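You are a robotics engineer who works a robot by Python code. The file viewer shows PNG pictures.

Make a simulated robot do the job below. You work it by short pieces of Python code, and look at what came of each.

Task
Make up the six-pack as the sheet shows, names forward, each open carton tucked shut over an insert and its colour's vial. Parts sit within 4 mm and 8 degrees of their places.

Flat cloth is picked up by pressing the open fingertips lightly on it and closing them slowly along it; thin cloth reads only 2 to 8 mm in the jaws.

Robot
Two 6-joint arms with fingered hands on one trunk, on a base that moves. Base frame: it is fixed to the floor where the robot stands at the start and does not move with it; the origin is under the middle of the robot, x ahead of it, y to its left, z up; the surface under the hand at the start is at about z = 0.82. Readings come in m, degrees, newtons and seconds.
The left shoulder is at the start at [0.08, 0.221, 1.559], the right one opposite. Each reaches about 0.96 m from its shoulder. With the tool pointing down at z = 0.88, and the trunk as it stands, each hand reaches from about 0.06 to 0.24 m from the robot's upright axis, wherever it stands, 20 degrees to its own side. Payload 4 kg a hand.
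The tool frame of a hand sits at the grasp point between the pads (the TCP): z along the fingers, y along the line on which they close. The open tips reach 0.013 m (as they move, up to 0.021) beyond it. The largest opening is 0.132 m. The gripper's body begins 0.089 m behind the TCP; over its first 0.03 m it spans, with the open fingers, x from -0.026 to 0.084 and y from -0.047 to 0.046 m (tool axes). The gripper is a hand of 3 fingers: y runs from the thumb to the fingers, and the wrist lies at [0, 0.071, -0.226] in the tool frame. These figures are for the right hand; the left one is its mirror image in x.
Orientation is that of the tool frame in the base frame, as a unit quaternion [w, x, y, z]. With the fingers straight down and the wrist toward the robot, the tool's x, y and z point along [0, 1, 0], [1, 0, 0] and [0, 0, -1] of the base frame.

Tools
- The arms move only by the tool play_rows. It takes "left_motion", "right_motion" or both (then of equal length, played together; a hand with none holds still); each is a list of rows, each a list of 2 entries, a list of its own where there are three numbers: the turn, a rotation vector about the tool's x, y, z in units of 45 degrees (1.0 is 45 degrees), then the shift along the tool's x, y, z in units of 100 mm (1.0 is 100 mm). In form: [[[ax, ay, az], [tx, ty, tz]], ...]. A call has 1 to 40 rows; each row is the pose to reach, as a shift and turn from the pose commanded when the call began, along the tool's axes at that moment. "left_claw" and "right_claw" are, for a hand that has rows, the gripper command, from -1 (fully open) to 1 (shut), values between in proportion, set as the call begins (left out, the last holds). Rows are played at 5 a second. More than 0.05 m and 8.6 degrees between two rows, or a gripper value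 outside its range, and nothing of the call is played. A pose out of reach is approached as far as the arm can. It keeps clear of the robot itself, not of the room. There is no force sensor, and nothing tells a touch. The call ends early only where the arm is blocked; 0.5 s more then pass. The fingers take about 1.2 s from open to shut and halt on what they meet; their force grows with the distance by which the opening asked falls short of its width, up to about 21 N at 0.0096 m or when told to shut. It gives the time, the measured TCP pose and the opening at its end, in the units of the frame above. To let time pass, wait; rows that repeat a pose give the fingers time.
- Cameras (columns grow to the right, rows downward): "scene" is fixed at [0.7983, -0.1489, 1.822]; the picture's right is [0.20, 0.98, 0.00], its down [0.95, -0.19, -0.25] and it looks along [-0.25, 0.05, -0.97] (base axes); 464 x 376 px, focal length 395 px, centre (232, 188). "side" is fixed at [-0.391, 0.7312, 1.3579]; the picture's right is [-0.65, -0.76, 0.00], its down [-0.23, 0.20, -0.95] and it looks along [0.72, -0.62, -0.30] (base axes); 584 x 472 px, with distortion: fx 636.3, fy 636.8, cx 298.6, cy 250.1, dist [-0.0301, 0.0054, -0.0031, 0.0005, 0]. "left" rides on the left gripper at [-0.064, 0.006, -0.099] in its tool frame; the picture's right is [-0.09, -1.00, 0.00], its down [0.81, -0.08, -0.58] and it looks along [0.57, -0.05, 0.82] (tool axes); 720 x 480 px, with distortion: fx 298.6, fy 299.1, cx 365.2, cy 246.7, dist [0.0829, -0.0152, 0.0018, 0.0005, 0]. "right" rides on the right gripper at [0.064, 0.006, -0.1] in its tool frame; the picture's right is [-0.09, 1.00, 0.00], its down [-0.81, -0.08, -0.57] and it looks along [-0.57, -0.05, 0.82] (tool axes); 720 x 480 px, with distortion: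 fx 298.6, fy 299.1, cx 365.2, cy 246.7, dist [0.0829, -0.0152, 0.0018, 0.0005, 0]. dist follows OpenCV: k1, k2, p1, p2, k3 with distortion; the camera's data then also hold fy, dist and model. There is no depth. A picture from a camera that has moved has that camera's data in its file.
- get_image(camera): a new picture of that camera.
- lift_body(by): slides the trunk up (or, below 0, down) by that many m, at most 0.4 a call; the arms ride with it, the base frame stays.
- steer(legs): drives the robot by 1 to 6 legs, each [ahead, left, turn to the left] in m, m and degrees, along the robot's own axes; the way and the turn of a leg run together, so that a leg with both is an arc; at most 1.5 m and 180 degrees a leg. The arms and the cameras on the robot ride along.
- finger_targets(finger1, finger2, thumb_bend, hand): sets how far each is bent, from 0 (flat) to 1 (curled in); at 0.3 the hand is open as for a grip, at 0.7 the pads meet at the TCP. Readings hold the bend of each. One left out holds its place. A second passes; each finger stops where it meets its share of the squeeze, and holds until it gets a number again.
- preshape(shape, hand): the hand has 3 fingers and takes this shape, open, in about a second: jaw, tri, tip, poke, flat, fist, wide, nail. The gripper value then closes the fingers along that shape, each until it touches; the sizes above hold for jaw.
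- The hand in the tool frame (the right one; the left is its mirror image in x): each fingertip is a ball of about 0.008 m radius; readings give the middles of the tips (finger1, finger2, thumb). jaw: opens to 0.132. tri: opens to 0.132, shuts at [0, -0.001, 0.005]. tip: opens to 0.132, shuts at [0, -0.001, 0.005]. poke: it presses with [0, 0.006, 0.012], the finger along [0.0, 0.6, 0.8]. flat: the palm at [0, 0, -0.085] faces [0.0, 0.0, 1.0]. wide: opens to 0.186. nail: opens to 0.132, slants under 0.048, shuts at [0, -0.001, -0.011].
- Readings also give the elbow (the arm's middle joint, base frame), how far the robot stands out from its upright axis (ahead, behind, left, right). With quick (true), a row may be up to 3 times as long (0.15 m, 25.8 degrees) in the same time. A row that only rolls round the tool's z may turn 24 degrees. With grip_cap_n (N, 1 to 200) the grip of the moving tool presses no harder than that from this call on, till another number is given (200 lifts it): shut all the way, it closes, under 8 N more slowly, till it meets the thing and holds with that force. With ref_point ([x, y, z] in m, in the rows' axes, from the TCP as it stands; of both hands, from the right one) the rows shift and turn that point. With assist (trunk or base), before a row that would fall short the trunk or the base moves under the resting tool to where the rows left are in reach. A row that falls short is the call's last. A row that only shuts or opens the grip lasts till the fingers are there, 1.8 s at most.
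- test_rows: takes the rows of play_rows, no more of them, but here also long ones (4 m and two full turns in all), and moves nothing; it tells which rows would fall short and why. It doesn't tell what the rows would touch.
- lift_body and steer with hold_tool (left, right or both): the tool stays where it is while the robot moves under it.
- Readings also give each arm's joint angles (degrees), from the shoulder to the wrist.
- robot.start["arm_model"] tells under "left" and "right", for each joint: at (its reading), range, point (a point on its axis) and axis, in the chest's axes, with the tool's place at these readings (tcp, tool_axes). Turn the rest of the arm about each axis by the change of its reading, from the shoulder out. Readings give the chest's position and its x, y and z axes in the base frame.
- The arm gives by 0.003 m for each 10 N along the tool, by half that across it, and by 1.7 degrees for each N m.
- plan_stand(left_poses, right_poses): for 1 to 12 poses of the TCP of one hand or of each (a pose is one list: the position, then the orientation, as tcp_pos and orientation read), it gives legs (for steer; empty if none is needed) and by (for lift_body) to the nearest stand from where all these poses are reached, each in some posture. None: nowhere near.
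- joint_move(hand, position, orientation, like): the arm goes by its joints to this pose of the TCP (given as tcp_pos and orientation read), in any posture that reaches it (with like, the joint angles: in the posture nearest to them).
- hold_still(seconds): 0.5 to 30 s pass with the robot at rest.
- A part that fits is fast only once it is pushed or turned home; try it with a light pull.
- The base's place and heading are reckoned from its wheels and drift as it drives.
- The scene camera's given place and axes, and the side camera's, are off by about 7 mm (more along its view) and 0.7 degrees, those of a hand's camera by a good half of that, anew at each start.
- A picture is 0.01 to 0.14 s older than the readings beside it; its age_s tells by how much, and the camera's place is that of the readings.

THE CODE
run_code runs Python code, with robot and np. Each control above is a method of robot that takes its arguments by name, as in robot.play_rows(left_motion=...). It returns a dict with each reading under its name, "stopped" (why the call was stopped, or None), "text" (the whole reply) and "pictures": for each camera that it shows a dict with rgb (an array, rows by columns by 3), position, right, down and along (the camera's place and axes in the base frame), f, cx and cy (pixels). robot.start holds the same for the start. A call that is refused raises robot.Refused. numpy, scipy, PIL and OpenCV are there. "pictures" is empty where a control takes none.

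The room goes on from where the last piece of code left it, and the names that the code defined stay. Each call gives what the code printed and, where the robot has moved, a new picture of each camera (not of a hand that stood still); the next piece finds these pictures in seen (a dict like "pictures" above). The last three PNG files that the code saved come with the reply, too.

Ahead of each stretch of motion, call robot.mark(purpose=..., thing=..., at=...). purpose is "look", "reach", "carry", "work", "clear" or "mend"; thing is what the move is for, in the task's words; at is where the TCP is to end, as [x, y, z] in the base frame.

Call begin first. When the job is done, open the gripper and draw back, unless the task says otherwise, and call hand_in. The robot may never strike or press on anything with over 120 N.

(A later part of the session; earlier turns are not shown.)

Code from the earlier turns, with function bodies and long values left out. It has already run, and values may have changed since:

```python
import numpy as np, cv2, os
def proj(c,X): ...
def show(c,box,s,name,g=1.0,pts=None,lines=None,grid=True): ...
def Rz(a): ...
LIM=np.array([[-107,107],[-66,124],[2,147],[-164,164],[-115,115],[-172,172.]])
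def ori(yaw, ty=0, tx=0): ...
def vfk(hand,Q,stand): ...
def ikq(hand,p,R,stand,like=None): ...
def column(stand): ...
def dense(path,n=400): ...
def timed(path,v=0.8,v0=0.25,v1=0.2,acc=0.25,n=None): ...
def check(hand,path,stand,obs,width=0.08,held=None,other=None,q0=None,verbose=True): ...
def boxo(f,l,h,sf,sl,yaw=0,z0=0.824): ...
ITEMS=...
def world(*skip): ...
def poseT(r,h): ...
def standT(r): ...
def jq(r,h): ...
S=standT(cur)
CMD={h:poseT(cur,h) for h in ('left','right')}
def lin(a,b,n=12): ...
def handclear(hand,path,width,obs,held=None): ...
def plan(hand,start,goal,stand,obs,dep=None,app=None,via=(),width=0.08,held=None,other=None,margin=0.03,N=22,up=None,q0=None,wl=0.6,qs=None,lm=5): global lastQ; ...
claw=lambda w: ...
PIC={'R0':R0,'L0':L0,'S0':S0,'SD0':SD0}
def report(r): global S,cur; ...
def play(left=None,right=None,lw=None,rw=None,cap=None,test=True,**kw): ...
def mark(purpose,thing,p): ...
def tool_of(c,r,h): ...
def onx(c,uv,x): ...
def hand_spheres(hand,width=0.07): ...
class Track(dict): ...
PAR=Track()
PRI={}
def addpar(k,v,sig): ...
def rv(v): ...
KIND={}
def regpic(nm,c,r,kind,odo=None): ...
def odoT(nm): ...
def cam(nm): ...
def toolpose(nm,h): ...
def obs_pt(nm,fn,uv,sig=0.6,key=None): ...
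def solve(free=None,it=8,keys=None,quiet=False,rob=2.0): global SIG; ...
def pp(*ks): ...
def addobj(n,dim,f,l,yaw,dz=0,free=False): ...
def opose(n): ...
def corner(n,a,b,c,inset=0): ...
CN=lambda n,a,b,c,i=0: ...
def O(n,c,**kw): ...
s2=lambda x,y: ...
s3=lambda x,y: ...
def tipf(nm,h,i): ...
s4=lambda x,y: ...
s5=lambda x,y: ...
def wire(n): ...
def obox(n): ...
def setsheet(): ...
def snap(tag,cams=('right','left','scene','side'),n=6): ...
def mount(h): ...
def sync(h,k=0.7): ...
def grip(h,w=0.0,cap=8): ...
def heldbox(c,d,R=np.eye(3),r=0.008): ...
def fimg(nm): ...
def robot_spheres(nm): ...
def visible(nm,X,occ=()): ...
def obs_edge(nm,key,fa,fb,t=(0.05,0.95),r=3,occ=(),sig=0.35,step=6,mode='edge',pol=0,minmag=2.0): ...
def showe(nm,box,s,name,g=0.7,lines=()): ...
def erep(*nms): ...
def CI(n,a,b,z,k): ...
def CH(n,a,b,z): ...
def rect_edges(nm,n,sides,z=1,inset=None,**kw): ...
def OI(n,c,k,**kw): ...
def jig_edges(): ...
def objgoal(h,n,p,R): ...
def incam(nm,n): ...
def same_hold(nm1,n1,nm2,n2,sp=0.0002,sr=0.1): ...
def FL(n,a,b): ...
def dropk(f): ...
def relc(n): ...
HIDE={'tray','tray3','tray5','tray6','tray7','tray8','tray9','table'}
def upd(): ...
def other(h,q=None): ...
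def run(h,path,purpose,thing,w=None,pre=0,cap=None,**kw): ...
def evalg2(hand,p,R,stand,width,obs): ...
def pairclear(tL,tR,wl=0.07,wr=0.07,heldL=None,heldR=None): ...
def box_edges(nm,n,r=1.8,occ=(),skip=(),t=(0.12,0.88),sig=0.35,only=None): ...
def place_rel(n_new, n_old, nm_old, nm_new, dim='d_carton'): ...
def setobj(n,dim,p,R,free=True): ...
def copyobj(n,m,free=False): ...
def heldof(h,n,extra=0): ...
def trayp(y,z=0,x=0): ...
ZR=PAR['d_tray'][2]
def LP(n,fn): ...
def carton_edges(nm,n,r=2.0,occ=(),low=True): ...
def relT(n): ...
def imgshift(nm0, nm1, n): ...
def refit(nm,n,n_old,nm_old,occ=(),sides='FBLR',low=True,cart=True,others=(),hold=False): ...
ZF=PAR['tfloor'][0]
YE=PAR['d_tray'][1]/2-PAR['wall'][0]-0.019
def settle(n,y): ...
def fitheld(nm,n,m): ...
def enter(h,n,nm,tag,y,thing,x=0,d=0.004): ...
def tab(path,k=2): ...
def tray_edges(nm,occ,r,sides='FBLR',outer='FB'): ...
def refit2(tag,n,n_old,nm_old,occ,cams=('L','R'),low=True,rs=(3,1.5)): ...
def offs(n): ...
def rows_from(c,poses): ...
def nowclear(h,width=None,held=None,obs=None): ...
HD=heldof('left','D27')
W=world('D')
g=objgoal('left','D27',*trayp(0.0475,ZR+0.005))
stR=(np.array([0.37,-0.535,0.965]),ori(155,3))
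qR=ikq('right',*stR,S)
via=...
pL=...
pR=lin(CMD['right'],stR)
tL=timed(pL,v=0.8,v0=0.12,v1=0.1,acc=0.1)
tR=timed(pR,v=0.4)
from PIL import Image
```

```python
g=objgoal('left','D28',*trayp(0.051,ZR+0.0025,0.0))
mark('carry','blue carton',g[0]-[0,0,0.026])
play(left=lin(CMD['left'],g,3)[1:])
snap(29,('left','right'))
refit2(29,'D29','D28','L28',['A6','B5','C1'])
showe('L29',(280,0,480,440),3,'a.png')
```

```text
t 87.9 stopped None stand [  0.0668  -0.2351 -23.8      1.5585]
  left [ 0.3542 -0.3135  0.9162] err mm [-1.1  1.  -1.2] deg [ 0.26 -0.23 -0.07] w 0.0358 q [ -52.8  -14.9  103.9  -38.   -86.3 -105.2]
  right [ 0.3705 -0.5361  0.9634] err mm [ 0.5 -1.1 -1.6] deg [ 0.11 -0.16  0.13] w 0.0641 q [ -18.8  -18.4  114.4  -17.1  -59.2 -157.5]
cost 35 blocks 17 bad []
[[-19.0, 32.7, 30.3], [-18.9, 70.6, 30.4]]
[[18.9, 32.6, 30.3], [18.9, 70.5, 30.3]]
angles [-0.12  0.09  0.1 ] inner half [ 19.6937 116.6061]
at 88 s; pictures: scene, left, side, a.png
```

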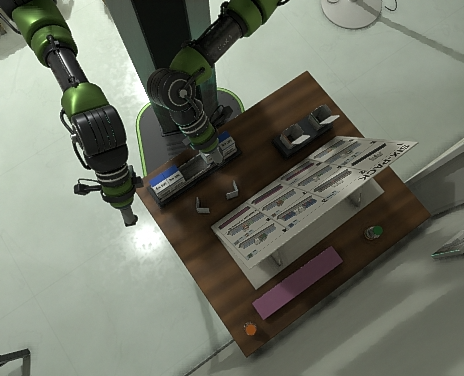

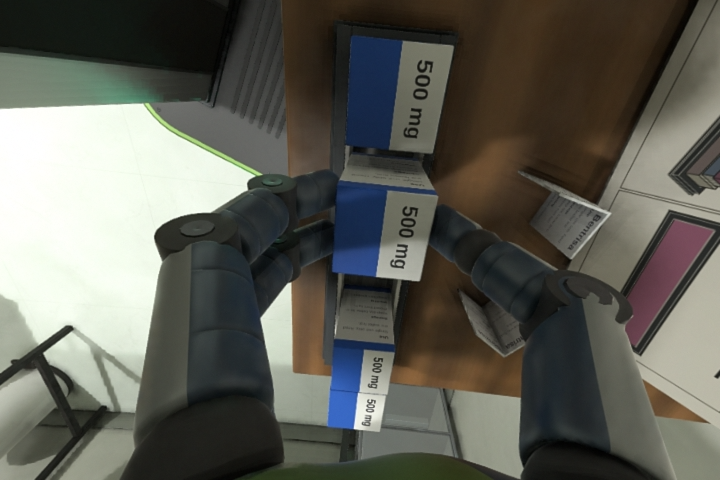

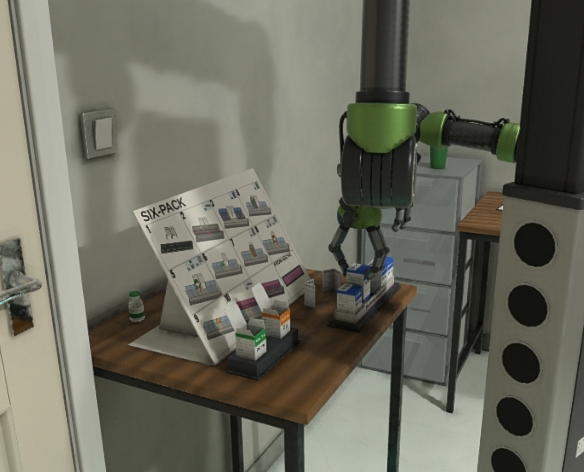

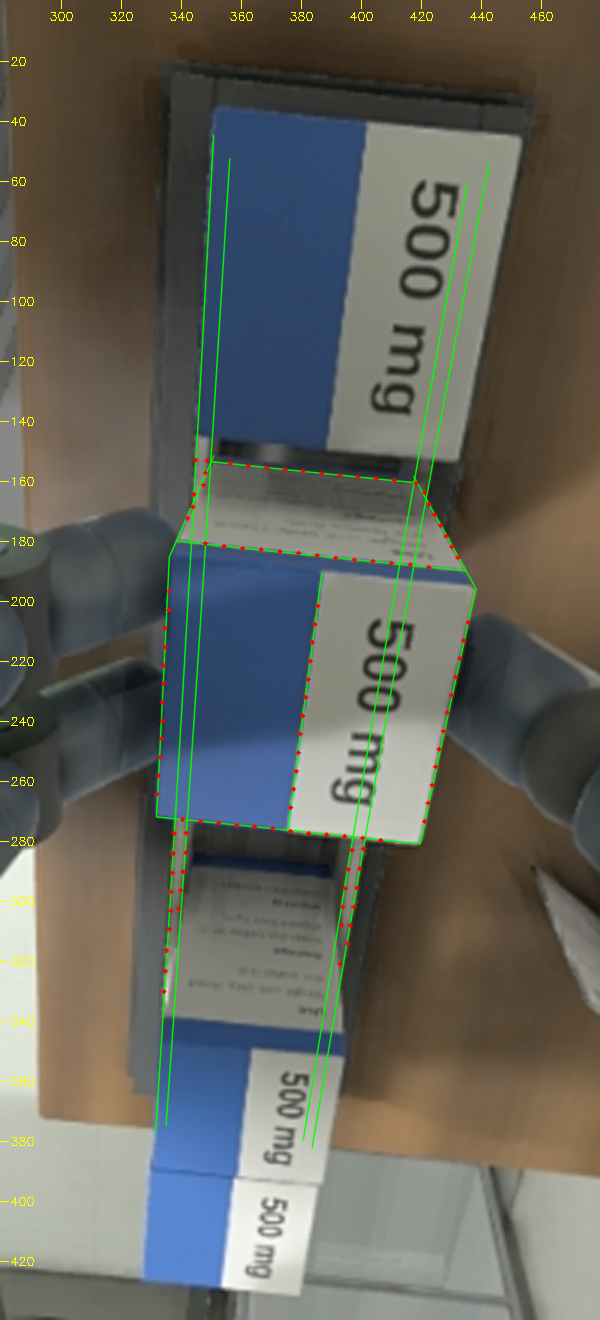

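```python
g2=objgoal('left','D29',*trayp(0.052,ZR-0.004,0.0))
play(left=lin(CMD['left'],g2,4)[1:])
snap(30,('left',));print(imgshift('L29','L30','D29'))
refit('L30','D30','D29','L29',occ=['A6','B5','C1'],hold=True,low=False)
```

```text
t 88.9 stopped None stand [  0.0668  -0.2351 -23.8      1.5585]
  left [ 0.3541 -0.3163  0.9081] err mm [-0.9 -2.4 -2.3] deg [ 0.4  -0.06 -0.19] w 0.0358 q [ -52.8  -14.6  102.5  -38.   -85.6 -104.5]
  right [ 0.3705 -0.5362  0.9633] err mm [ 0.5 -1.2 -1.7] deg [ 0.11 -0.16  0.13] w 0.0641 q [ -18.8  -18.4  114.4  -17.1  -59.2 -157.5]
[(('v', -1, 1), 0.75), (('tx', -1), 0.0), (('ty', -1), 0.0), (('v', 1, 1), 0.0), (('tx', 1), 0.0), (('band', 1, 0), 0.0), (('band', 1, 1), 0.0), (('lab',), 0.0)]
cost 24 blocks 12 bad []
n_L30 [ 0.0001 -0.0002  0.0004 -0.0456  0.0025 -0.0366] +- [0.0003 0.0005 0.0004 0.0957 0.0797 0.0853]
[[-19.5, 31.4, 22.6], [-19.5, 69.3, 22.8]]
[[18.4, 31.3, 22.5], [18.4, 69.3, 22.7]]
angles [-0.09  0.24  0.17] inner half [ 19.6937 116.6061]
at 89 s; pictures: scene, left, side
```

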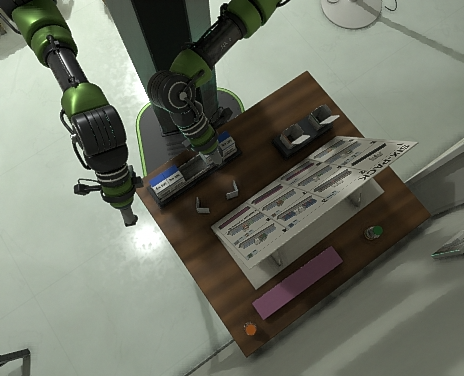

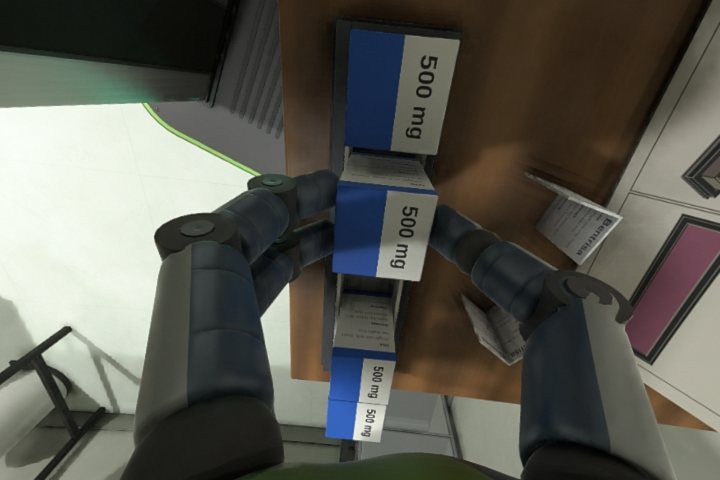

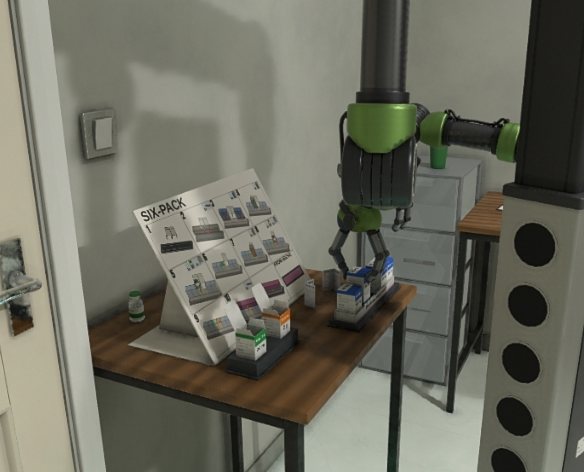

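```python
for n in ('C1','B5','A6'):
    copyobj(n+'m',n,False);PRI['o_'+n+'m'][1][:4]=[0.001,0.004,1e-8,1.5]
for rr_ in (6,3,1.5):
    for nm,d in (('L28','D28'),('L29','D29'),('L30','D30')):
        carton_edges(nm,'C1m',r=rr_,occ=[d,'T'],low=False)
        if rr_<5:
            carton_edges(nm,'B5m',r=rr_,occ=[d,'T','A6m'],low=False)
            carton_edges(nm,'A6m',r=rr_,occ=[d,'T','B5m'],low=False)
    solve(free=['o_C1m','o_B5m','o_A6m'],it=4,quiet=rr_>2)
for n in ('C1m','B5m','A6m'): print(n,offs(n)*1000,PAR['o_'+n])
showe('L30',(280,0,480,450),3,'a.png')
```

```text
cost 163 blocks 47 bad [(('L30', ('C1m', 'ty', -1)), 2.0)]
C1m [ 0.0403 99.3837  2.977 ] [ 0.3532 -0.2667  0.0083 -0.7693  0.      0.    ]
B5m [  0.0244 -58.4469   3.1945] [ 0.3507 -0.4246  0.0084 -1.002   0.      0.    ]
A6m [ -0.5473 -96.3635   3.2263] [ 0.3495 -0.4625  0.0084 -1.0012  0.      0.    ]
at 89 s; pictures: a.png
```

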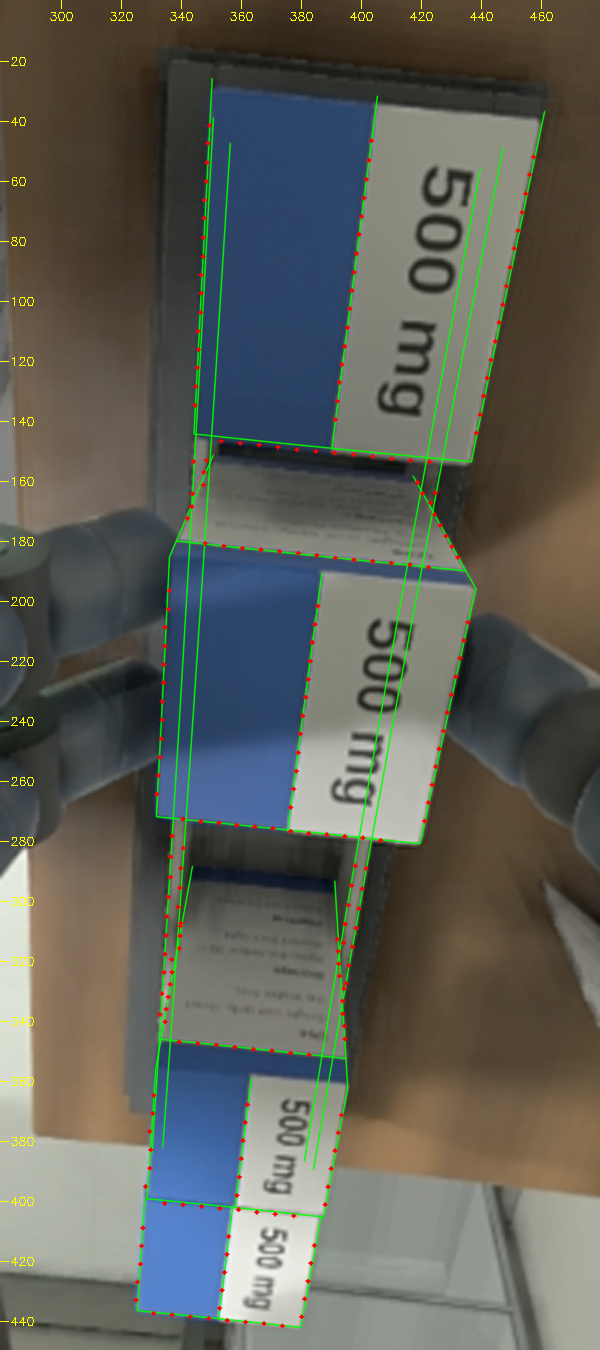

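```python
g1=objgoal('left','D30',*trayp(0.055,ZF+0.008,-0.0003));g2=objgoal('left','D30',*trayp(0.0608,ZF+0.001,-0.0003));g3=objgoal('left','D30',*trayp(0.0613,ZF+0.0003,-0.0003))
mark('carry','blue carton',g3[0])
play(left=lin(CMD['left'],g1,4)[1:]+lin(g1,g2,3)[1:]+[g3])
snap(31,('left',));print(imgshift('L30','L31','D30'))
refit('L31','D31','D30','L30',occ=['A6','B5','C1'],hold=False,low=False,others=['C1m'])
showe('L31',(280,0,480,450),3,'a.png')
```

```text
t 90.5 stopped None stand [  0.0668  -0.2351 -23.8      1.5585]
  left [ 0.3552 -0.3031  0.8879] err mm [-0.  -0.5 -3.2] deg [ 0.4  -0.   -0.28] w 0.0358 q [ -52.3  -15.8  100.   -38.6  -82.  -102.2]
  right [ 0.3705 -0.5364  0.9633] err mm [ 0.5 -1.4 -1.7] deg [ 0.14 -0.27  0.21] w 0.0641 q [ -18.8  -18.4  114.4  -17.1  -59.2 -157.5]
[(('v', -1, 1), 1.25), (('tx', -1), 0.0), (('ty', -1), 0.25), (('v', 1, 1), 3.0), (('tx', 1), 0.25), (('band', 1, 1), 4.25), (('lab',), 0.0)]
cost 27 blocks 13 bad []
n_L31 [-0.0007  0.0008 -0.0003  0.0183  0.0484 -0.0146] +- [0.0002 0.0002 0.0002 0.0869 0.0667 0.0713]
[[-18.8, 41.7, 2.1], [-18.7, 79.6, 1.7]]
[[19.1, 41.6, 2.0], [19.2, 79.6, 1.6]]
angles [-0.09 -0.57  0.08] inner half [ 19.6937 116.6061]
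at 91 s; pictures: scene, left, side, a.png
```

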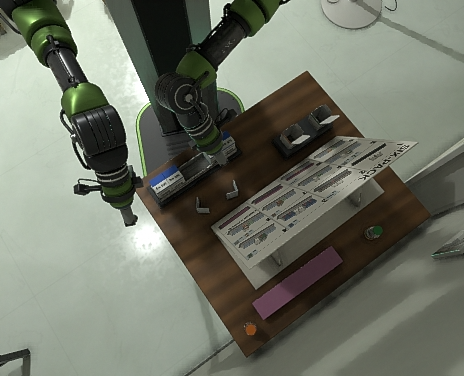

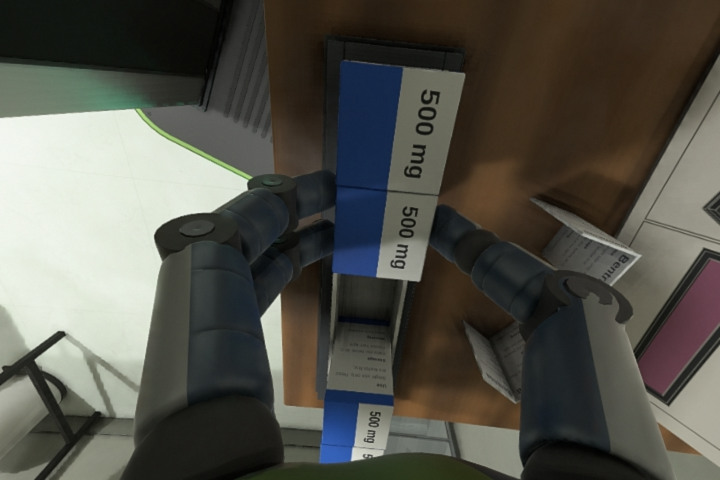

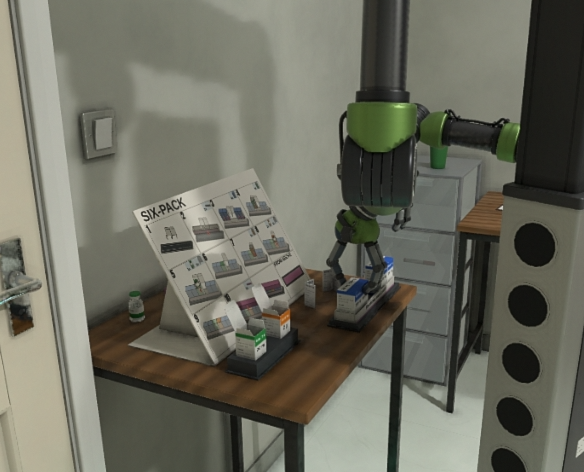

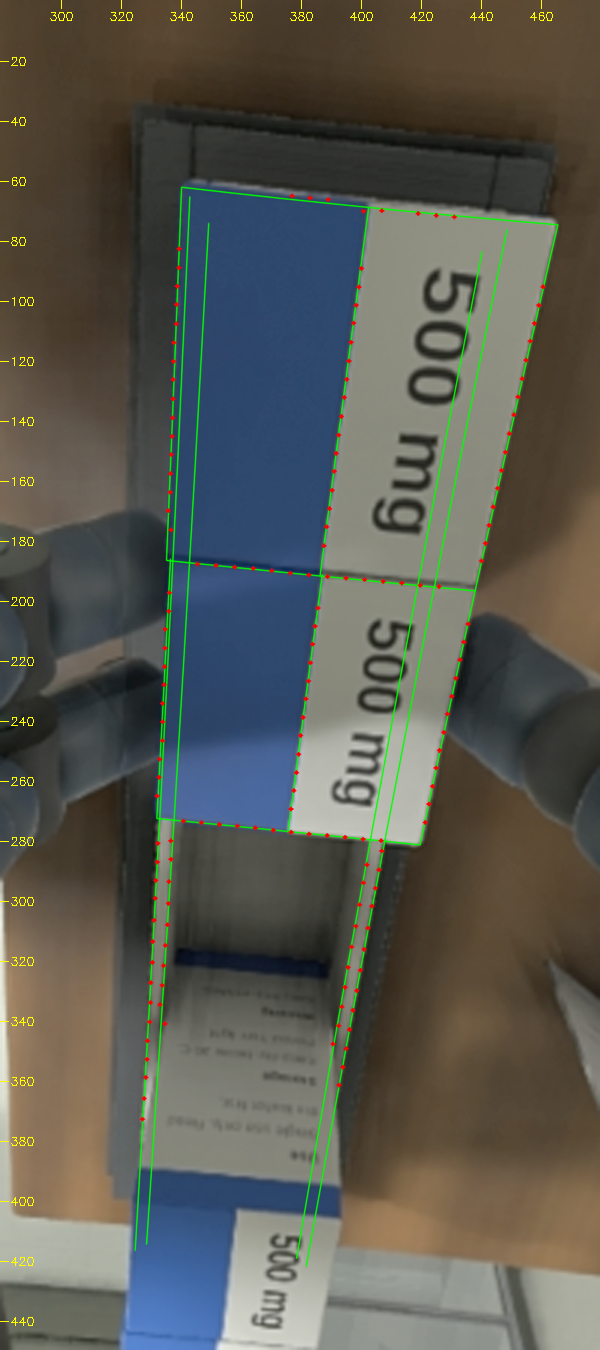

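```python
mark('clear','blue carton',CMD['left'][0]+[0,0,0.04])
grip('left',0.06,10)
settle('D2',0.0596);upd()
snap(32,('left',))
c0=np.array([0.44,-0.06,0.89])
for nm in KIND:
    c=cam(nm);d=c0-c['position'];z=d@c['along']
    if z>0:
        uv=proj(c,c0[None])[0]
        if 0<uv[0]<c['rgb'].shape[1] and 0<uv[1]<c['rgb'].shape[0] and KIND[nm] in('left','right'): print(nm,uv.round(0),np.linalg.norm(d).round(3),c['position'].round(3),visible(nm,np.array([c0+[0,0.045,0],c0-[0,0.045,0]])))
```

```text
t 91.7 stopped None stand [  0.0668  -0.2351 -23.8      1.5585]
  left [ 0.3551 -0.3028  0.8875] err mm [-0.1 -0.2 -3.6] deg [ 0.4  -0.   -0.28] w 0.0591 q [ -52.4  -15.8   99.9  -38.6  -82.  -102.2]
  right [ 0.3704 -0.5362  0.9634] err mm [ 0.4 -1.2 -1.6] deg [ 0.11 -0.16  0.13] w 0.0641 q [ -18.8  -18.4  114.4  -17.1  -59.2 -157.5]
L0 [558. 202.] 0.486 [ 0.62  -0.318  1.26 ] [False  True]
R1 [321. 269.] 0.435 [ 0.415 -0.458  1.065] [ True  True]
R2 [405. 240.] 0.434 [ 0.412 -0.457  1.064] [ True  True]
at 92 s; pictures: scene, left, side
```

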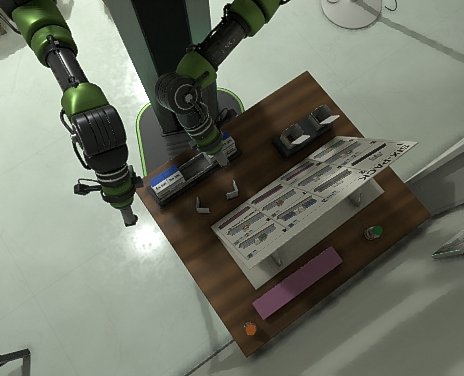

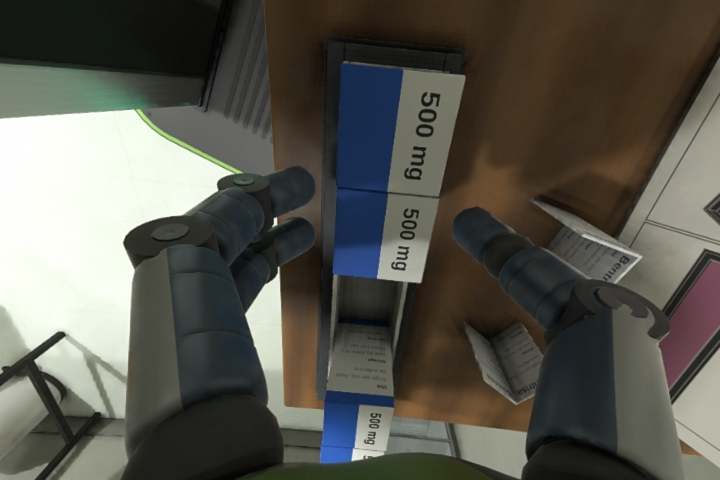

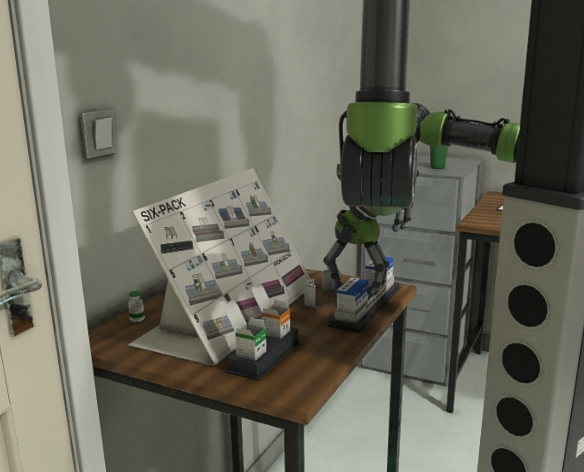

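```python
print(list(KIND))
def avgimg(nms):
    return np.mean([cam(n)['rgb'].astype(float) for n in nms],0).clip(0,255).astype(np.uint8)
c=dict(cam('SD32'));c['rgb']=avgimg(['SD29','SD30','SD31','SD32'])
show(c,(210,270,320,390),8,'a.png',0.8)
c=dict(cam('S32'));c['rgb']=avgimg(['S29','S30','S31','S32'])
show(c,(265,90,350,165),11,'b.png',0.7)
ims=[]
for nm in ('R11','R12','R16','R1'):
    c=cam(nm);uv=proj(c,np.array([[0.44,-0.105,0.89]]))[0];print(nm,uv)
    u=int(np.clip(uv[0],80,640));v=int(np.clip(uv[1],70,410))
    ims.append(show(c,(u-80,v-70,u+80,v+70),4,None,0.7))
Image.fromarray(np.vstack([np.hstack(ims[:2]),np.hstack(ims[2:])])).save('c.png')
```

```text
['R0', 'L0', 'S0', 'SD0', 'R1', 'L1', 'S1', 'SD1', 'R2', 'L2', 'S2', 'SD2', 'R3', 'S3', 'SD3', 'R4', 'R5', 'R6', 'S6', 'SD6', 'R7', 'S7', 'SD7', 'R8', 'SD8', 'S8', 'R9', 'SD9', 'S9', 'R10', 'SD10', 'S10', 'R11', 'L11', 'S11', 'SD11', 'L12', 'R12', 'R13', 'S13', 'SD13', 'R14', 'R15', 'R16', 'S16', 'R17', 'R18', 'R19', 'R20', 'L21', 'R22', 'L22', 'S22', 'SD22', 'L23', 'R23', 'L24', 'R24', 'L25', 'R25', 'L26', 'R26', 'L27', 'R28', 'L28', 'S28', 'SD28', 'L29', 'R29', 'L30', 'L31', 'L32']
Traceback (most recent call last):
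  File "code80", line 5, in <module>
    c=dict(cam('SD32'));c['rgb']=avgimg(['SD29','SD30','SD31','SD32'])
           ~~~^^^^^^^^
  File "code22", line 25, in cam
    c=PIC[nm];k=KIND[nm]
      ~~~^^^^
KeyError: 'SD32'
at 92 s; pictures: none, as the robot has not moved
```

```python
def avgsnap(tag,cams,n=6):
    snap(tag,cams)
    for k in cams:
        nm={'scene':'S','side':'SD','left':'L','right':'R'}[k]+str(tag)
        acc=[PIC[nm]['rgb'].astype(float)]+[robot.get_image(camera=k)['pictures'][k]['rgb'].astype(float) for _ in range(n-1)]
        PIC[nm]=dict(PIC[nm]);PIC[nm]['rgb']=np.mean(acc,0).round().clip(0,255).astype(np.uint8)
avgsnap(33,('scene','side'))
show(cam('SD33'),(210,270,320,390),8,'a.png',0.8)
show(cam('S33'),(265,90,350,165),11,'b.png',0.7)
ims=[]
for nm in ('R11','R12','R16','R1'):
    c=cam(nm);uv=proj(c,np.array([[0.44,-0.105,0.89]]))[0];print(nm,uv)
    u=int(np.clip(uv[0],80,640));v=int(np.clip(uv[1],70,410))
    ims.append(show(c,(u-80,v-70,u+80,v+70),4,None,0.7))
Image.fromarray(np.vstack([np.hstack(ims[:2]),np.hstack(ims[2:])])).save('c.png')
```

```text
R11 [429.4059 495.5867]
R12 [427.9773 505.1745]
R16 [419.0169 479.9734]
R1 [816.9668  81.1795]
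at 92 s; pictures: a.png, b.png, c.png
```

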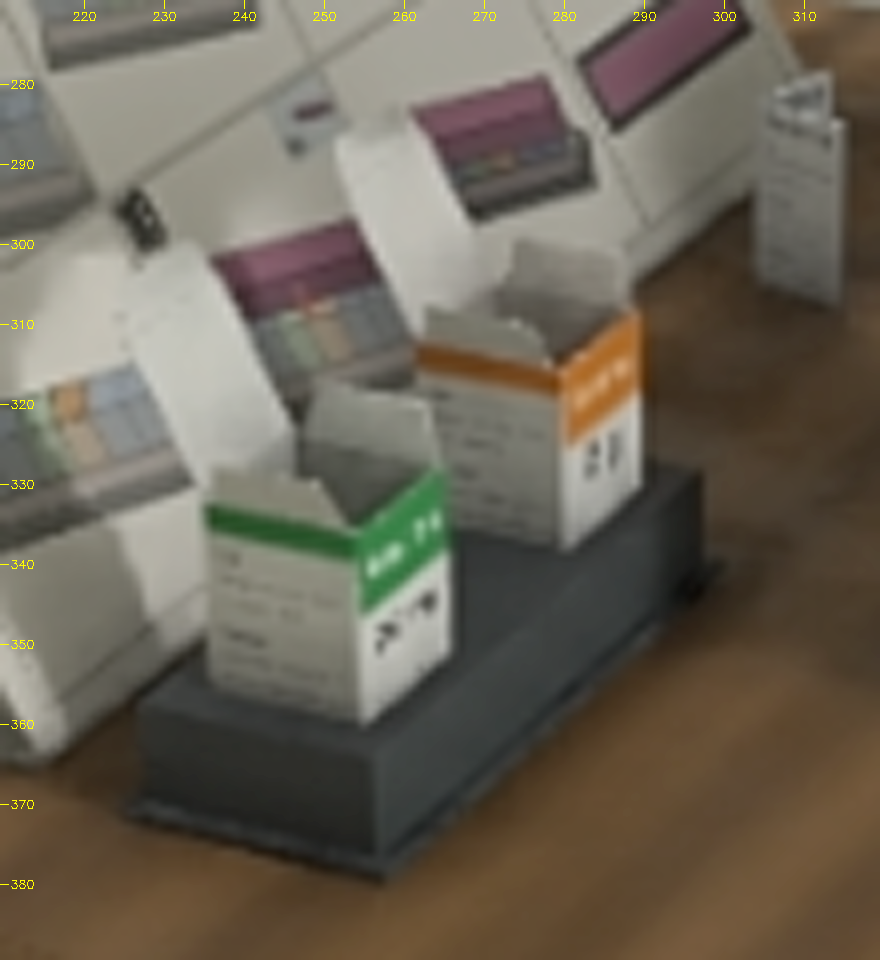

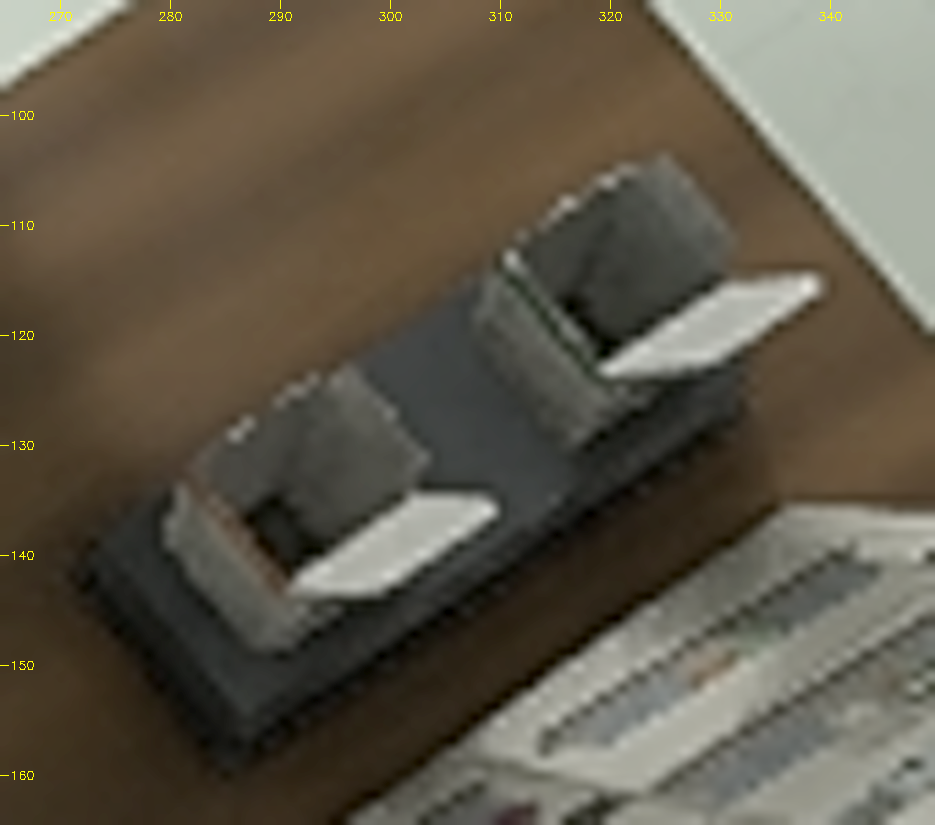

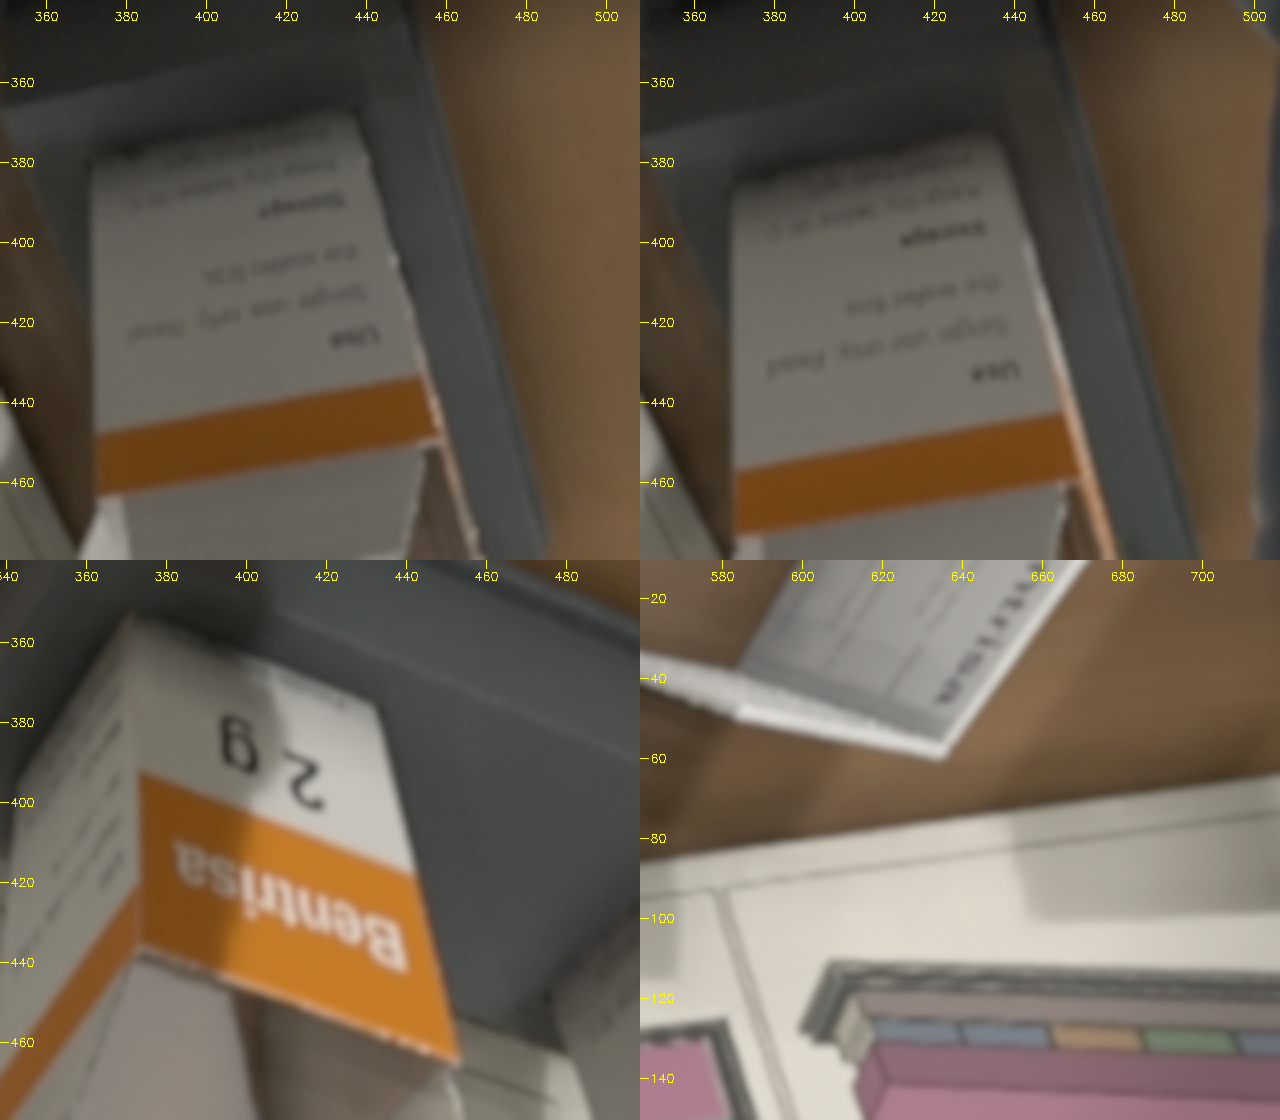

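```python
print(ITEMS['nest'],ITEMS['green'],ITEMS['orange'])
addobj('G','d_carton',0.44,-0.015,-0.9,0.004);addobj('Or','d_carton',0.44,-0.105,-0.9,0.004)
for n in('G','Or'): PRI['o_'+n][1][2]=0.004;PRI['o_'+n][1][3]=2;HIDE.add(n)
O('G',(-1,1,1),SD33=(254.2,336.2));O('G',(1,1,1),SD33=(235.3,332.3));O('G',(-1,-1,1),SD33=(265.2,327.5),S33=(310.5,113.2));O('G',(1,-1,1),S33=(319,123.3))
O('Or',(-1,1,1),SD33=(279.7,315.6));O('Or',(1,1,1),SD33=(261.3,312.2));O('Or',(-1,-1,1),SD33=(289.3,308),S33=(281.3,133.6),R16=(373,436),R11=(458.5,450),R12=(457,459.5));O('Or',(1,-1,1),S33=(290.3,143.3),R11=(372.5,463.5),R12=(370,473))
O('Or',(-1,1,1),R16=(453.5,465))
solve(free=['o_G','o_Or']);pp('o_G','o_Or')
show(cam('SD33'),(210,270,320,390),8,'a.png',0.8,lines=wire('G')+wire('Or'))
show(cam('S33'),(265,90,350,165),11,'b.png',0.7,lines=wire('G')+wire('Or'))
```

```text
(array([ 0.445, -0.065,  0.839]), array([0.0325, 0.08  , 0.015 ]), array([[ 1., -0.,  0.],
       [ 0.,  1.,  0.],
       [ 0.,  0.,  1.]])) (array([ 0.45  , -0.015 ,  0.8865]), array([0.03  , 0.025 , 0.0625]), array([[ 1., -0.,  0.],
       [ 0.,  1.,  0.],
       [ 0.,  0.,  1.]])) (array([ 0.45  , -0.105 ,  0.8865]), array([0.03  , 0.025 , 0.0625]), array([[ 1., -0.,  0.],
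       [ 0.,  1.,  0.],
       [ 0.,  0.,  1.]]))
cost 9 blocks 16 bad []
o_G [ 0.4405 -0.0263  0.0039 -0.5807  0.      0.    ] +- [0.0008 0.0011 0.0008 1.3229 0.     0.    ]
o_Or [ 0.4394 -0.1189  0.004  -1.297   0.      0.    ] +- [0.0002 0.0003 0.0002 0.4366 0.     0.    ]
at 92 s; pictures: a.png, b.png
```

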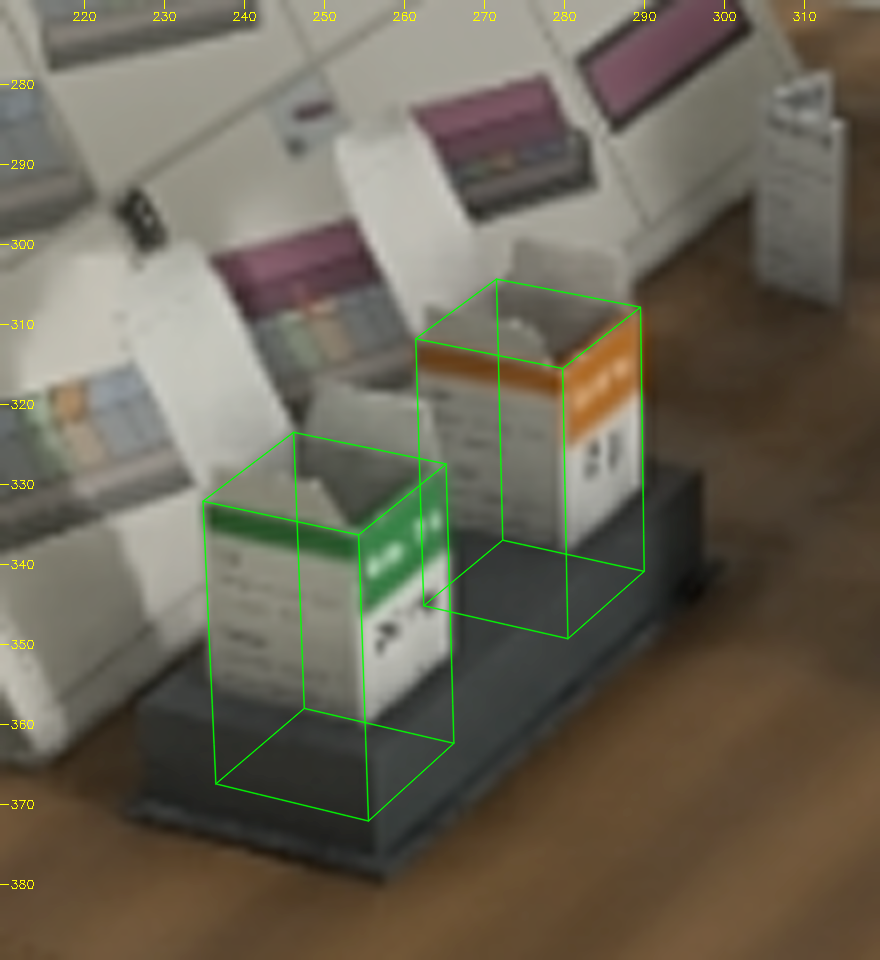

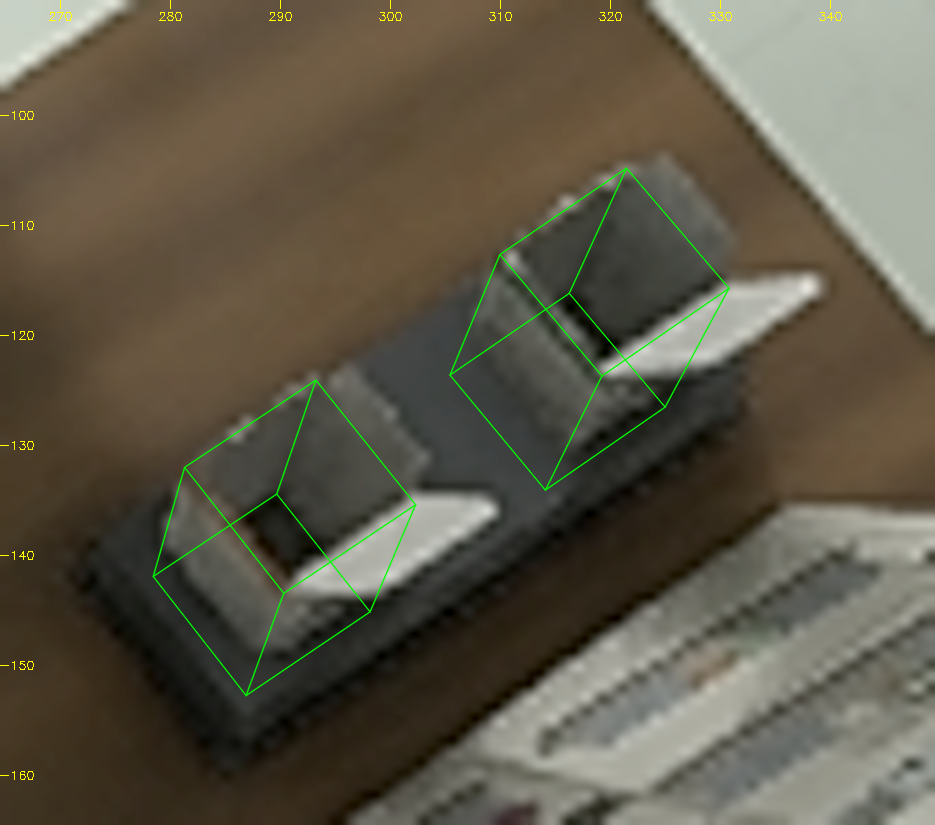

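```python
def openbox(n):
    p,R=opose(n);return {n+'_body':(p+R@[0,0,0.04],np.array([0.019,0.026,0.04]),R),n+'_lid':(p+R@[0.028,0,0.0675+0.023],np.array([0.009,0.019,0.023]),R)}
ITEMS.pop('green');ITEMS.pop('orange');ITEMS['nest']=(np.array([0.44,-0.0726,0.834]),np.array([0.029,0.078,0.013]),Rz(-0.9))
ITEMS.update(openbox('G'));ITEMS.update(openbox('Or'))
gv=np.array([0.7522,-0.1028,0.8785])
for yaw in (-60,-70,-80,-90,-100,-110):
    for ty in (0,3):
        print(yaw,ty,[evalg2('left',gv+[0,0,dz],ori(yaw,ty),S,0.06,world('gv')) for dz in (0.0,0.05)])
pG=opose('G')[0]+[0,0,0.055]
qL=ikq('left',gv+[0,0,0.0],ori(-80),S)
for ty in (-10,0,10,20):
    print('R',ty,evalg2('right',pG,ori(179.1,ty),S,0.085,world('G_body','G_lid')),pairclear([(gv,ori(-80)),(gv+[0,0,0.05],ori(-80))],[(pG,ori(179.1,ty)),(pG+[0,0,0.06],ori(179.1,ty))]))
    print('   slot3',evalg2('right',trayp(0.02,ZF+0.055)[0],ori(179.1,ty),S,0.06,world()))
```

```text
-60 0 [(-1, None, None), (np.float64(-0.030829662857306653), {'wall': (-0.012, 25), 'switch': (-0.031, 25)}, array([  14.,   34.,   43.,  -30., -103.,  -50.]))]
-60 3 [(np.float64(-0.002982256381863717), {'wall': (-0.003, 25), 'switch': (0.001, 25)}, array([ 13.,  39.,  23., -31., -90., -41.])), (np.float64(-0.020579029682487874), {'wall': (-0.001, 25), 'switch': (-0.021, 25)}, array([  13.,   31.,   47.,  -32., -103.,  -49.]))]
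-70 0 [(np.float64(-0.002073595791041792), {'wall': (-0.002, 25), 'switch': (0.001, 25)}, array([ 13.,  39.,  25., -33., -87., -51.])), (np.float64(-0.0195966356218969), {'wall': (-0.0, 25), 'switch': (-0.02, 25)}, array([  13.,   31.,   48.,  -34., -100.,  -59.]))]
-70 3 [(np.float64(0.0074140527754431584), {'sheet': (0.029, 28), 'strutL': (0.033, 7), 'wall': (0.009, 25), 'switch': (0.007, 25)}, array([ 12.,  34.,  33., -35., -89., -50.])), (np.float64(-0.008399675031292318), {'sheet': (0.033, 9), 'wall': (0.011, 25), 'switch': (-0.008, 25)}, array([  12.,   29.,   52.,  -35., -100.,  -58.]))]
-80 0 [(np.float64(0.00743362530202106), {'sheet': (0.028, 28), 'strutL': (0.028, 7), 'wall': (0.01, 25), 'switch': (0.007, 25)}, array([ 12.,  34.,  34., -37., -86., -60.])), (np.float64(-0.007544292207123417), {'sheet': (0.033, 9), 'wall': (0.012, 25), 'switch': (-0.008, 25)}, array([ 12.,  28.,  52., -37., -96., -68.]))]
-80 3 [(np.float64(0.016104652446214673), {'sheet': (0.017, 28), 'strutL': (0.023, 7), 'wall': (0.022, 25), 'switch': (0.016, 25)}, array([ 12.,  30.,  40., -38., -86., -59.])), (np.float64(0.004279708436328203), {'sheet': (0.029, 9), 'wall': (0.023, 6), 'switch': (0.004, 25)}, array([ 12.,  26.,  56., -38., -95., -66.]))]
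-90 0 [(np.float64(0.016245459779948748), {'sheet': (0.017, 28), 'strutL': (0.023, 7), 'wall': (0.019, 6), 'switch': (0.016, 25)}, array([ 12.,  30.,  41., -39., -83., -69.])), (np.float64(0.004959310377394208), {'sheet': (0.03, 9), 'wall': (0.019, 6), 'switch': (0.005, 25)}, array([ 12.,  26.,  57., -39., -92., -76.]))]
-90 3 [(np.float64(0.007084398870368824), {'sheet': (0.007, 28), 'strutL': (0.016, 7), 'wall': (0.026, 6), 'switch': (0.026, 25)}, array([ 12.,  27.,  46., -40., -82., -68.])), (np.float64(0.01690962193873393), {'sheet': (0.026, 9), 'strutL': (0.031, 7), 'wall': (0.026, 6), 'switch': (0.017, 25)}, array([ 12.,  23.,  60., -39., -90., -75.]))]
-100 0 [(np.float64(0.006858943015262443), {'sheet': (0.007, 28), 'strutL': (0.022, 7), 'wall': (0.023, 6), 'switch': (0.026, 25)}, array([ 12.,  27.,  46., -41., -78., -78.])), (np.float64(0.01742552135373878), {'sheet': (0.029, 9), 'wall': (0.023, 6), 'switch': (0.017, 25)}, array([ 12.,  23.,  60., -40., -86., -85.]))]
-100 3 [(np.float64(-0.000904747583701862), {'sheet': (-0.001, 28), 'strutL': (0.016, 7), 'wall': (0.03, 6)}, array([ 12.,  24.,  51., -41., -77., -77.])), (np.float64(0.02501817271284804), {'sheet': (0.025, 9), 'strutL': (0.03, 7), 'wall': (0.03, 6), 'switch': (0.029, 25)}, array([ 12.,  21.,  64., -40., -85., -83.]))]
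-110 0 [(np.float64(-0.0009227364483773287), {'sheet': (-0.001, 28), 'strutL': (0.025, 7), 'wall': (0.028, 6)}, array([ 12.,  24.,  51., -41., -73., -86.])), (np.float64(0.027990396299477433), {'sheet': (0.03, 9), 'wall': (0.028, 6), 'switch': (0.029, 1)}, array([ 12.,  21.,  64., -40., -81., -93.]))]
-110 3 [(np.float64(-0.005695402046322927), {'sheet': (-0.006, 28), 'strutL': (0.02, 7), 'wall': (0.034, 6)}, array([ 12.,  21.,  55., -41., -72., -85.])), (np.float64(0.025869881418437077), {'sheet': (0.026, 9), 'strutL': (0.034, 7), 'wall': (0.034, 6)}, array([ 12.,  19.,  67., -40., -79., -92.]))]
R -10 (np.float64(0.022596692575649665), {'sheet': (0.023, 24), 'nest': (0.026, 14), 'Or_lid': (0.023, 7)}, array([ -76.,   25.,   48.,  -36.,  -47., -105.])) [ 0.075 -0.007]
   slot3 (np.float64(0.012640599080413335), {'T': (0.02, 14), 'D2': (0.013, 19)}, array([ -44.,  -20.,  102.,   -9.,  -42., -150.]))
R 0 (np.float64(0.02256371937405213), {'sheet': (0.023, 24), 'nest': (0.027, 24)}, array([ -78.,   34.,   34.,  -42.,  -51., -102.])) [0.085 0.01 ]
   slot3 (np.float64(0.012914061710217514), {'T': (0.022, 19), 'D2': (0.013, 19)}, array([ -52.,  -18.,  100.,  -24.,  -50., -140.]))
Traceback (most recent call last):
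  File "code83", line 13, in <module>
    print('R',ty,evalg2('right',pG,ori(179.1,ty),S,0.085,world('G_body','G_lid')),pairclear([(gv,ori(-80)),(gv+[0,0,0.05],ori(-80))],[(pG,ori(179.1,ty)),(pG+[0,0,0.06],ori(179.1,ty))]))
                                                                                  ~~~~~~~~~^^^^^^^^^^^^^^^^^^^^^^^^^^^^^^^^^^^^^^^^^^^^^^^^^^^^^^^^^^^^^^^^^^^^^^^^^^^^^^^^^^^^^^^^^^^^^
  File "code45", line 16, in pairclear
    A,ra=vspheres('left',vfk('left',ikq('left',*a,S),S),wl,heldL);B,rb=vspheres('right',vfk('right',ikq('right',*b,S),S),wr,heldR)
                                                                                                    ~~~^^^^^^^^^^^^^^
  File "code13", line 27, in ikq
    if not S: raise ValueError('out of reach %s'%(p,))
              ^^^^^^^^^^^^^^^^^^^^^^^^^^^^^^^^^^^^^^^^
ValueError: out of reach [ 0.4405 -0.0263  0.8798]
at 92 s; pictures: none, as the robot has not moved
```

```python
print(LIM)
for nm,p in (('G',pG),('Or',opose('Or')[0]+[0,0,0.055]),('slot3',trayp(0.0195,ZF+0.055)[0])):
  for h in ('left','right'):
    for yaw in (179.1,-0.9):
        out=[]
        for ty in (-30,-20,-10,0,10,20,30):
            d,near,q=evalg2(h,p,ori(yaw,ty),S,0.07,{**world(nm+'_body',nm+'_lid'),'col':column(S)})
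            if q is not None: out.append((ty,round(float(d),3),q[2:].astype(int).tolist()))
        print(nm,h,yaw,out)
for dz in (0,0.03,0.06):
    print(dz,[pairclear([(gv+[0,0,dl],ori(yw))],[(pG+[0,0,dz],ori(179.1,ty))])[0] for dl,yw in ((0,-90),(0.04,-98)) for ty in (-5,0)])
```

```text
[[-107.  107.]
 [ -66.  124.]
 [   2.  147.]
 [-164.  164.]
 [-115.  115.]
 [-172.  172.]]
G left 179.1 [(-30, 0.01, [103, -51, -54, -140]), (-20, -0.001, [107, -37, -43, -152]), (-10, -0.049, [110, -12, -35, -177]), (0, -0.088, [110, 17, -39, 153]), (10, -0.059, [108, 35, -50, 137]), (20, -0.024, [104, 44, -62, 130]), (30, 0.002, [99, 50, -72, 128])]
G left -0.9 [(-30, 0.018, [85, 2, -127, -39]), (-20, 0.02, [91, -1, -125, -30]), (-10, 0.021, [95, -3, -123, -21]), (0, 0.023, [97, -6, -122, -10]), (10, 0.017, [97, -10, -122, 1]), (20, 0.003, [94, -12, -123, 12]), (30, -0.006, [90, -15, -124, 22])]
G right 179.1 [(-30, 0.006, [58, -25, -29, -104]), (-20, 0.012, [55, -31, -39, -105]), (-10, 0.021, [48, -36, -47, -105]), (0, 0.023, [34, -42, -51, -102])]
G right -0.9 []
Or left 179.1 [(-30, 0.018, [98, -50, -73, -127]), (-20, 0.02, [104, -45, -63, -129]), (-10, 0.021, [108, -36, -51, -134]), (0, 0.016, [110, -20, -40, -149]), (10, -0.031, [110, 8, -35, -177]), (20, -0.072, [107, 36, -41, 156]), (30, -0.071, [103, 51, -52, 142])]
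Or left -0.9 [(-30, 0.01, [90, 17, -124, -20]), (-20, 0.02, [94, 14, -123, -10]), (-10, 0.021, [96, 11, -122, 1]), (0, 0.023, [97, 8, -122, 12]), (10, 0.021, [95, 5, -123, 22]), (20, 0.02, [91, 2, -125, 32]), (30, 0.019, [85, -1, -127, 41])]
Or right 179.1 [(-30, 0.018, [73, -11, -30, -124]), (-20, 0.02, [72, -21, -39, -119]), (-10, 0.021, [69, -29, -48, -117]), (0, 0.023, [62, -36, -56, -117]), (10, 0.021, [52, -42, -62, -116]), (20, 0.02, [35, -48, -65, -112])]
Or right -0.9 [(10, 0.021, [27, 29, -94, 26]), (20, 0.02, [36, 34, -96, 19]), (30, 0.019, [37, 40, -95, 10])]
slot3 left 179.1 [(-30, 0.017, [74, -44, -98, -108]), (-20, 0.017, [84, -42, -93, -104]), (-10, 0.017, [92, -41, -86, -100]), (0, 0.018, [98, -40, -78, -95]), (10, 0.018, [101, -40, -68, -89]), (20, 0.019, [103, -41, -56, -81]), (30, 0.019, [103, -45, -43, -72])]
slot3 left -0.9 [(-30, 0.019, [95, 45, -96, 26]), (-20, 0.019, [95, 40, -99, 38]), (-10, 0.018, [94, 36, -103, 49]), (0, 0.018, [90, 33, -107, 58]), (10, 0.017, [84, 31, -111, 66]), (20, 0.017, [75, 28, -115, 72]), (30, 0.017, [64, 27, -117, 78])]
slot3 right 179.1 [(-30, 0.017, [98, 34, -37, 174]), (-20, 0.017, [101, 11, -37, -167]), (-10, 0.017, [102, -9, -42, -151]), (0, 0.018, [101, -24, -50, -141]), (10, 0.018, [97, -35, -58, -135]), (20, 0.019, [92, -43, -66, -133]), (30, 0.019, [85, -49, -74, -132])]
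slot3 right -0.9 [(-30, 0.019, [64, 2, -124, 44]), (-20, 0.019, [72, 6, -124, 38]), (-10, 0.018, [78, 10, -123, 30]), (0, 0.018, [81, 14, -121, 22]), (10, 0.017, [83, 19, -120, 14]), (20, 0.017, [82, 23, -119, 5]), (30, 0.017, [79, 28, -119, -4])]
0 [np.float64(0.057), np.float64(0.06), np.float64(0.026), np.float64(0.023)]
0.03 [np.float64(0.032), np.float64(0.041), np.float64(0.0), np.float64(0.009)]
0.06 [np.float64(0.011), np.float64(0.021), np.float64(-0.023), np.float64(-0.01)]
at 92 s; pictures: none, as the robot has not moved
```

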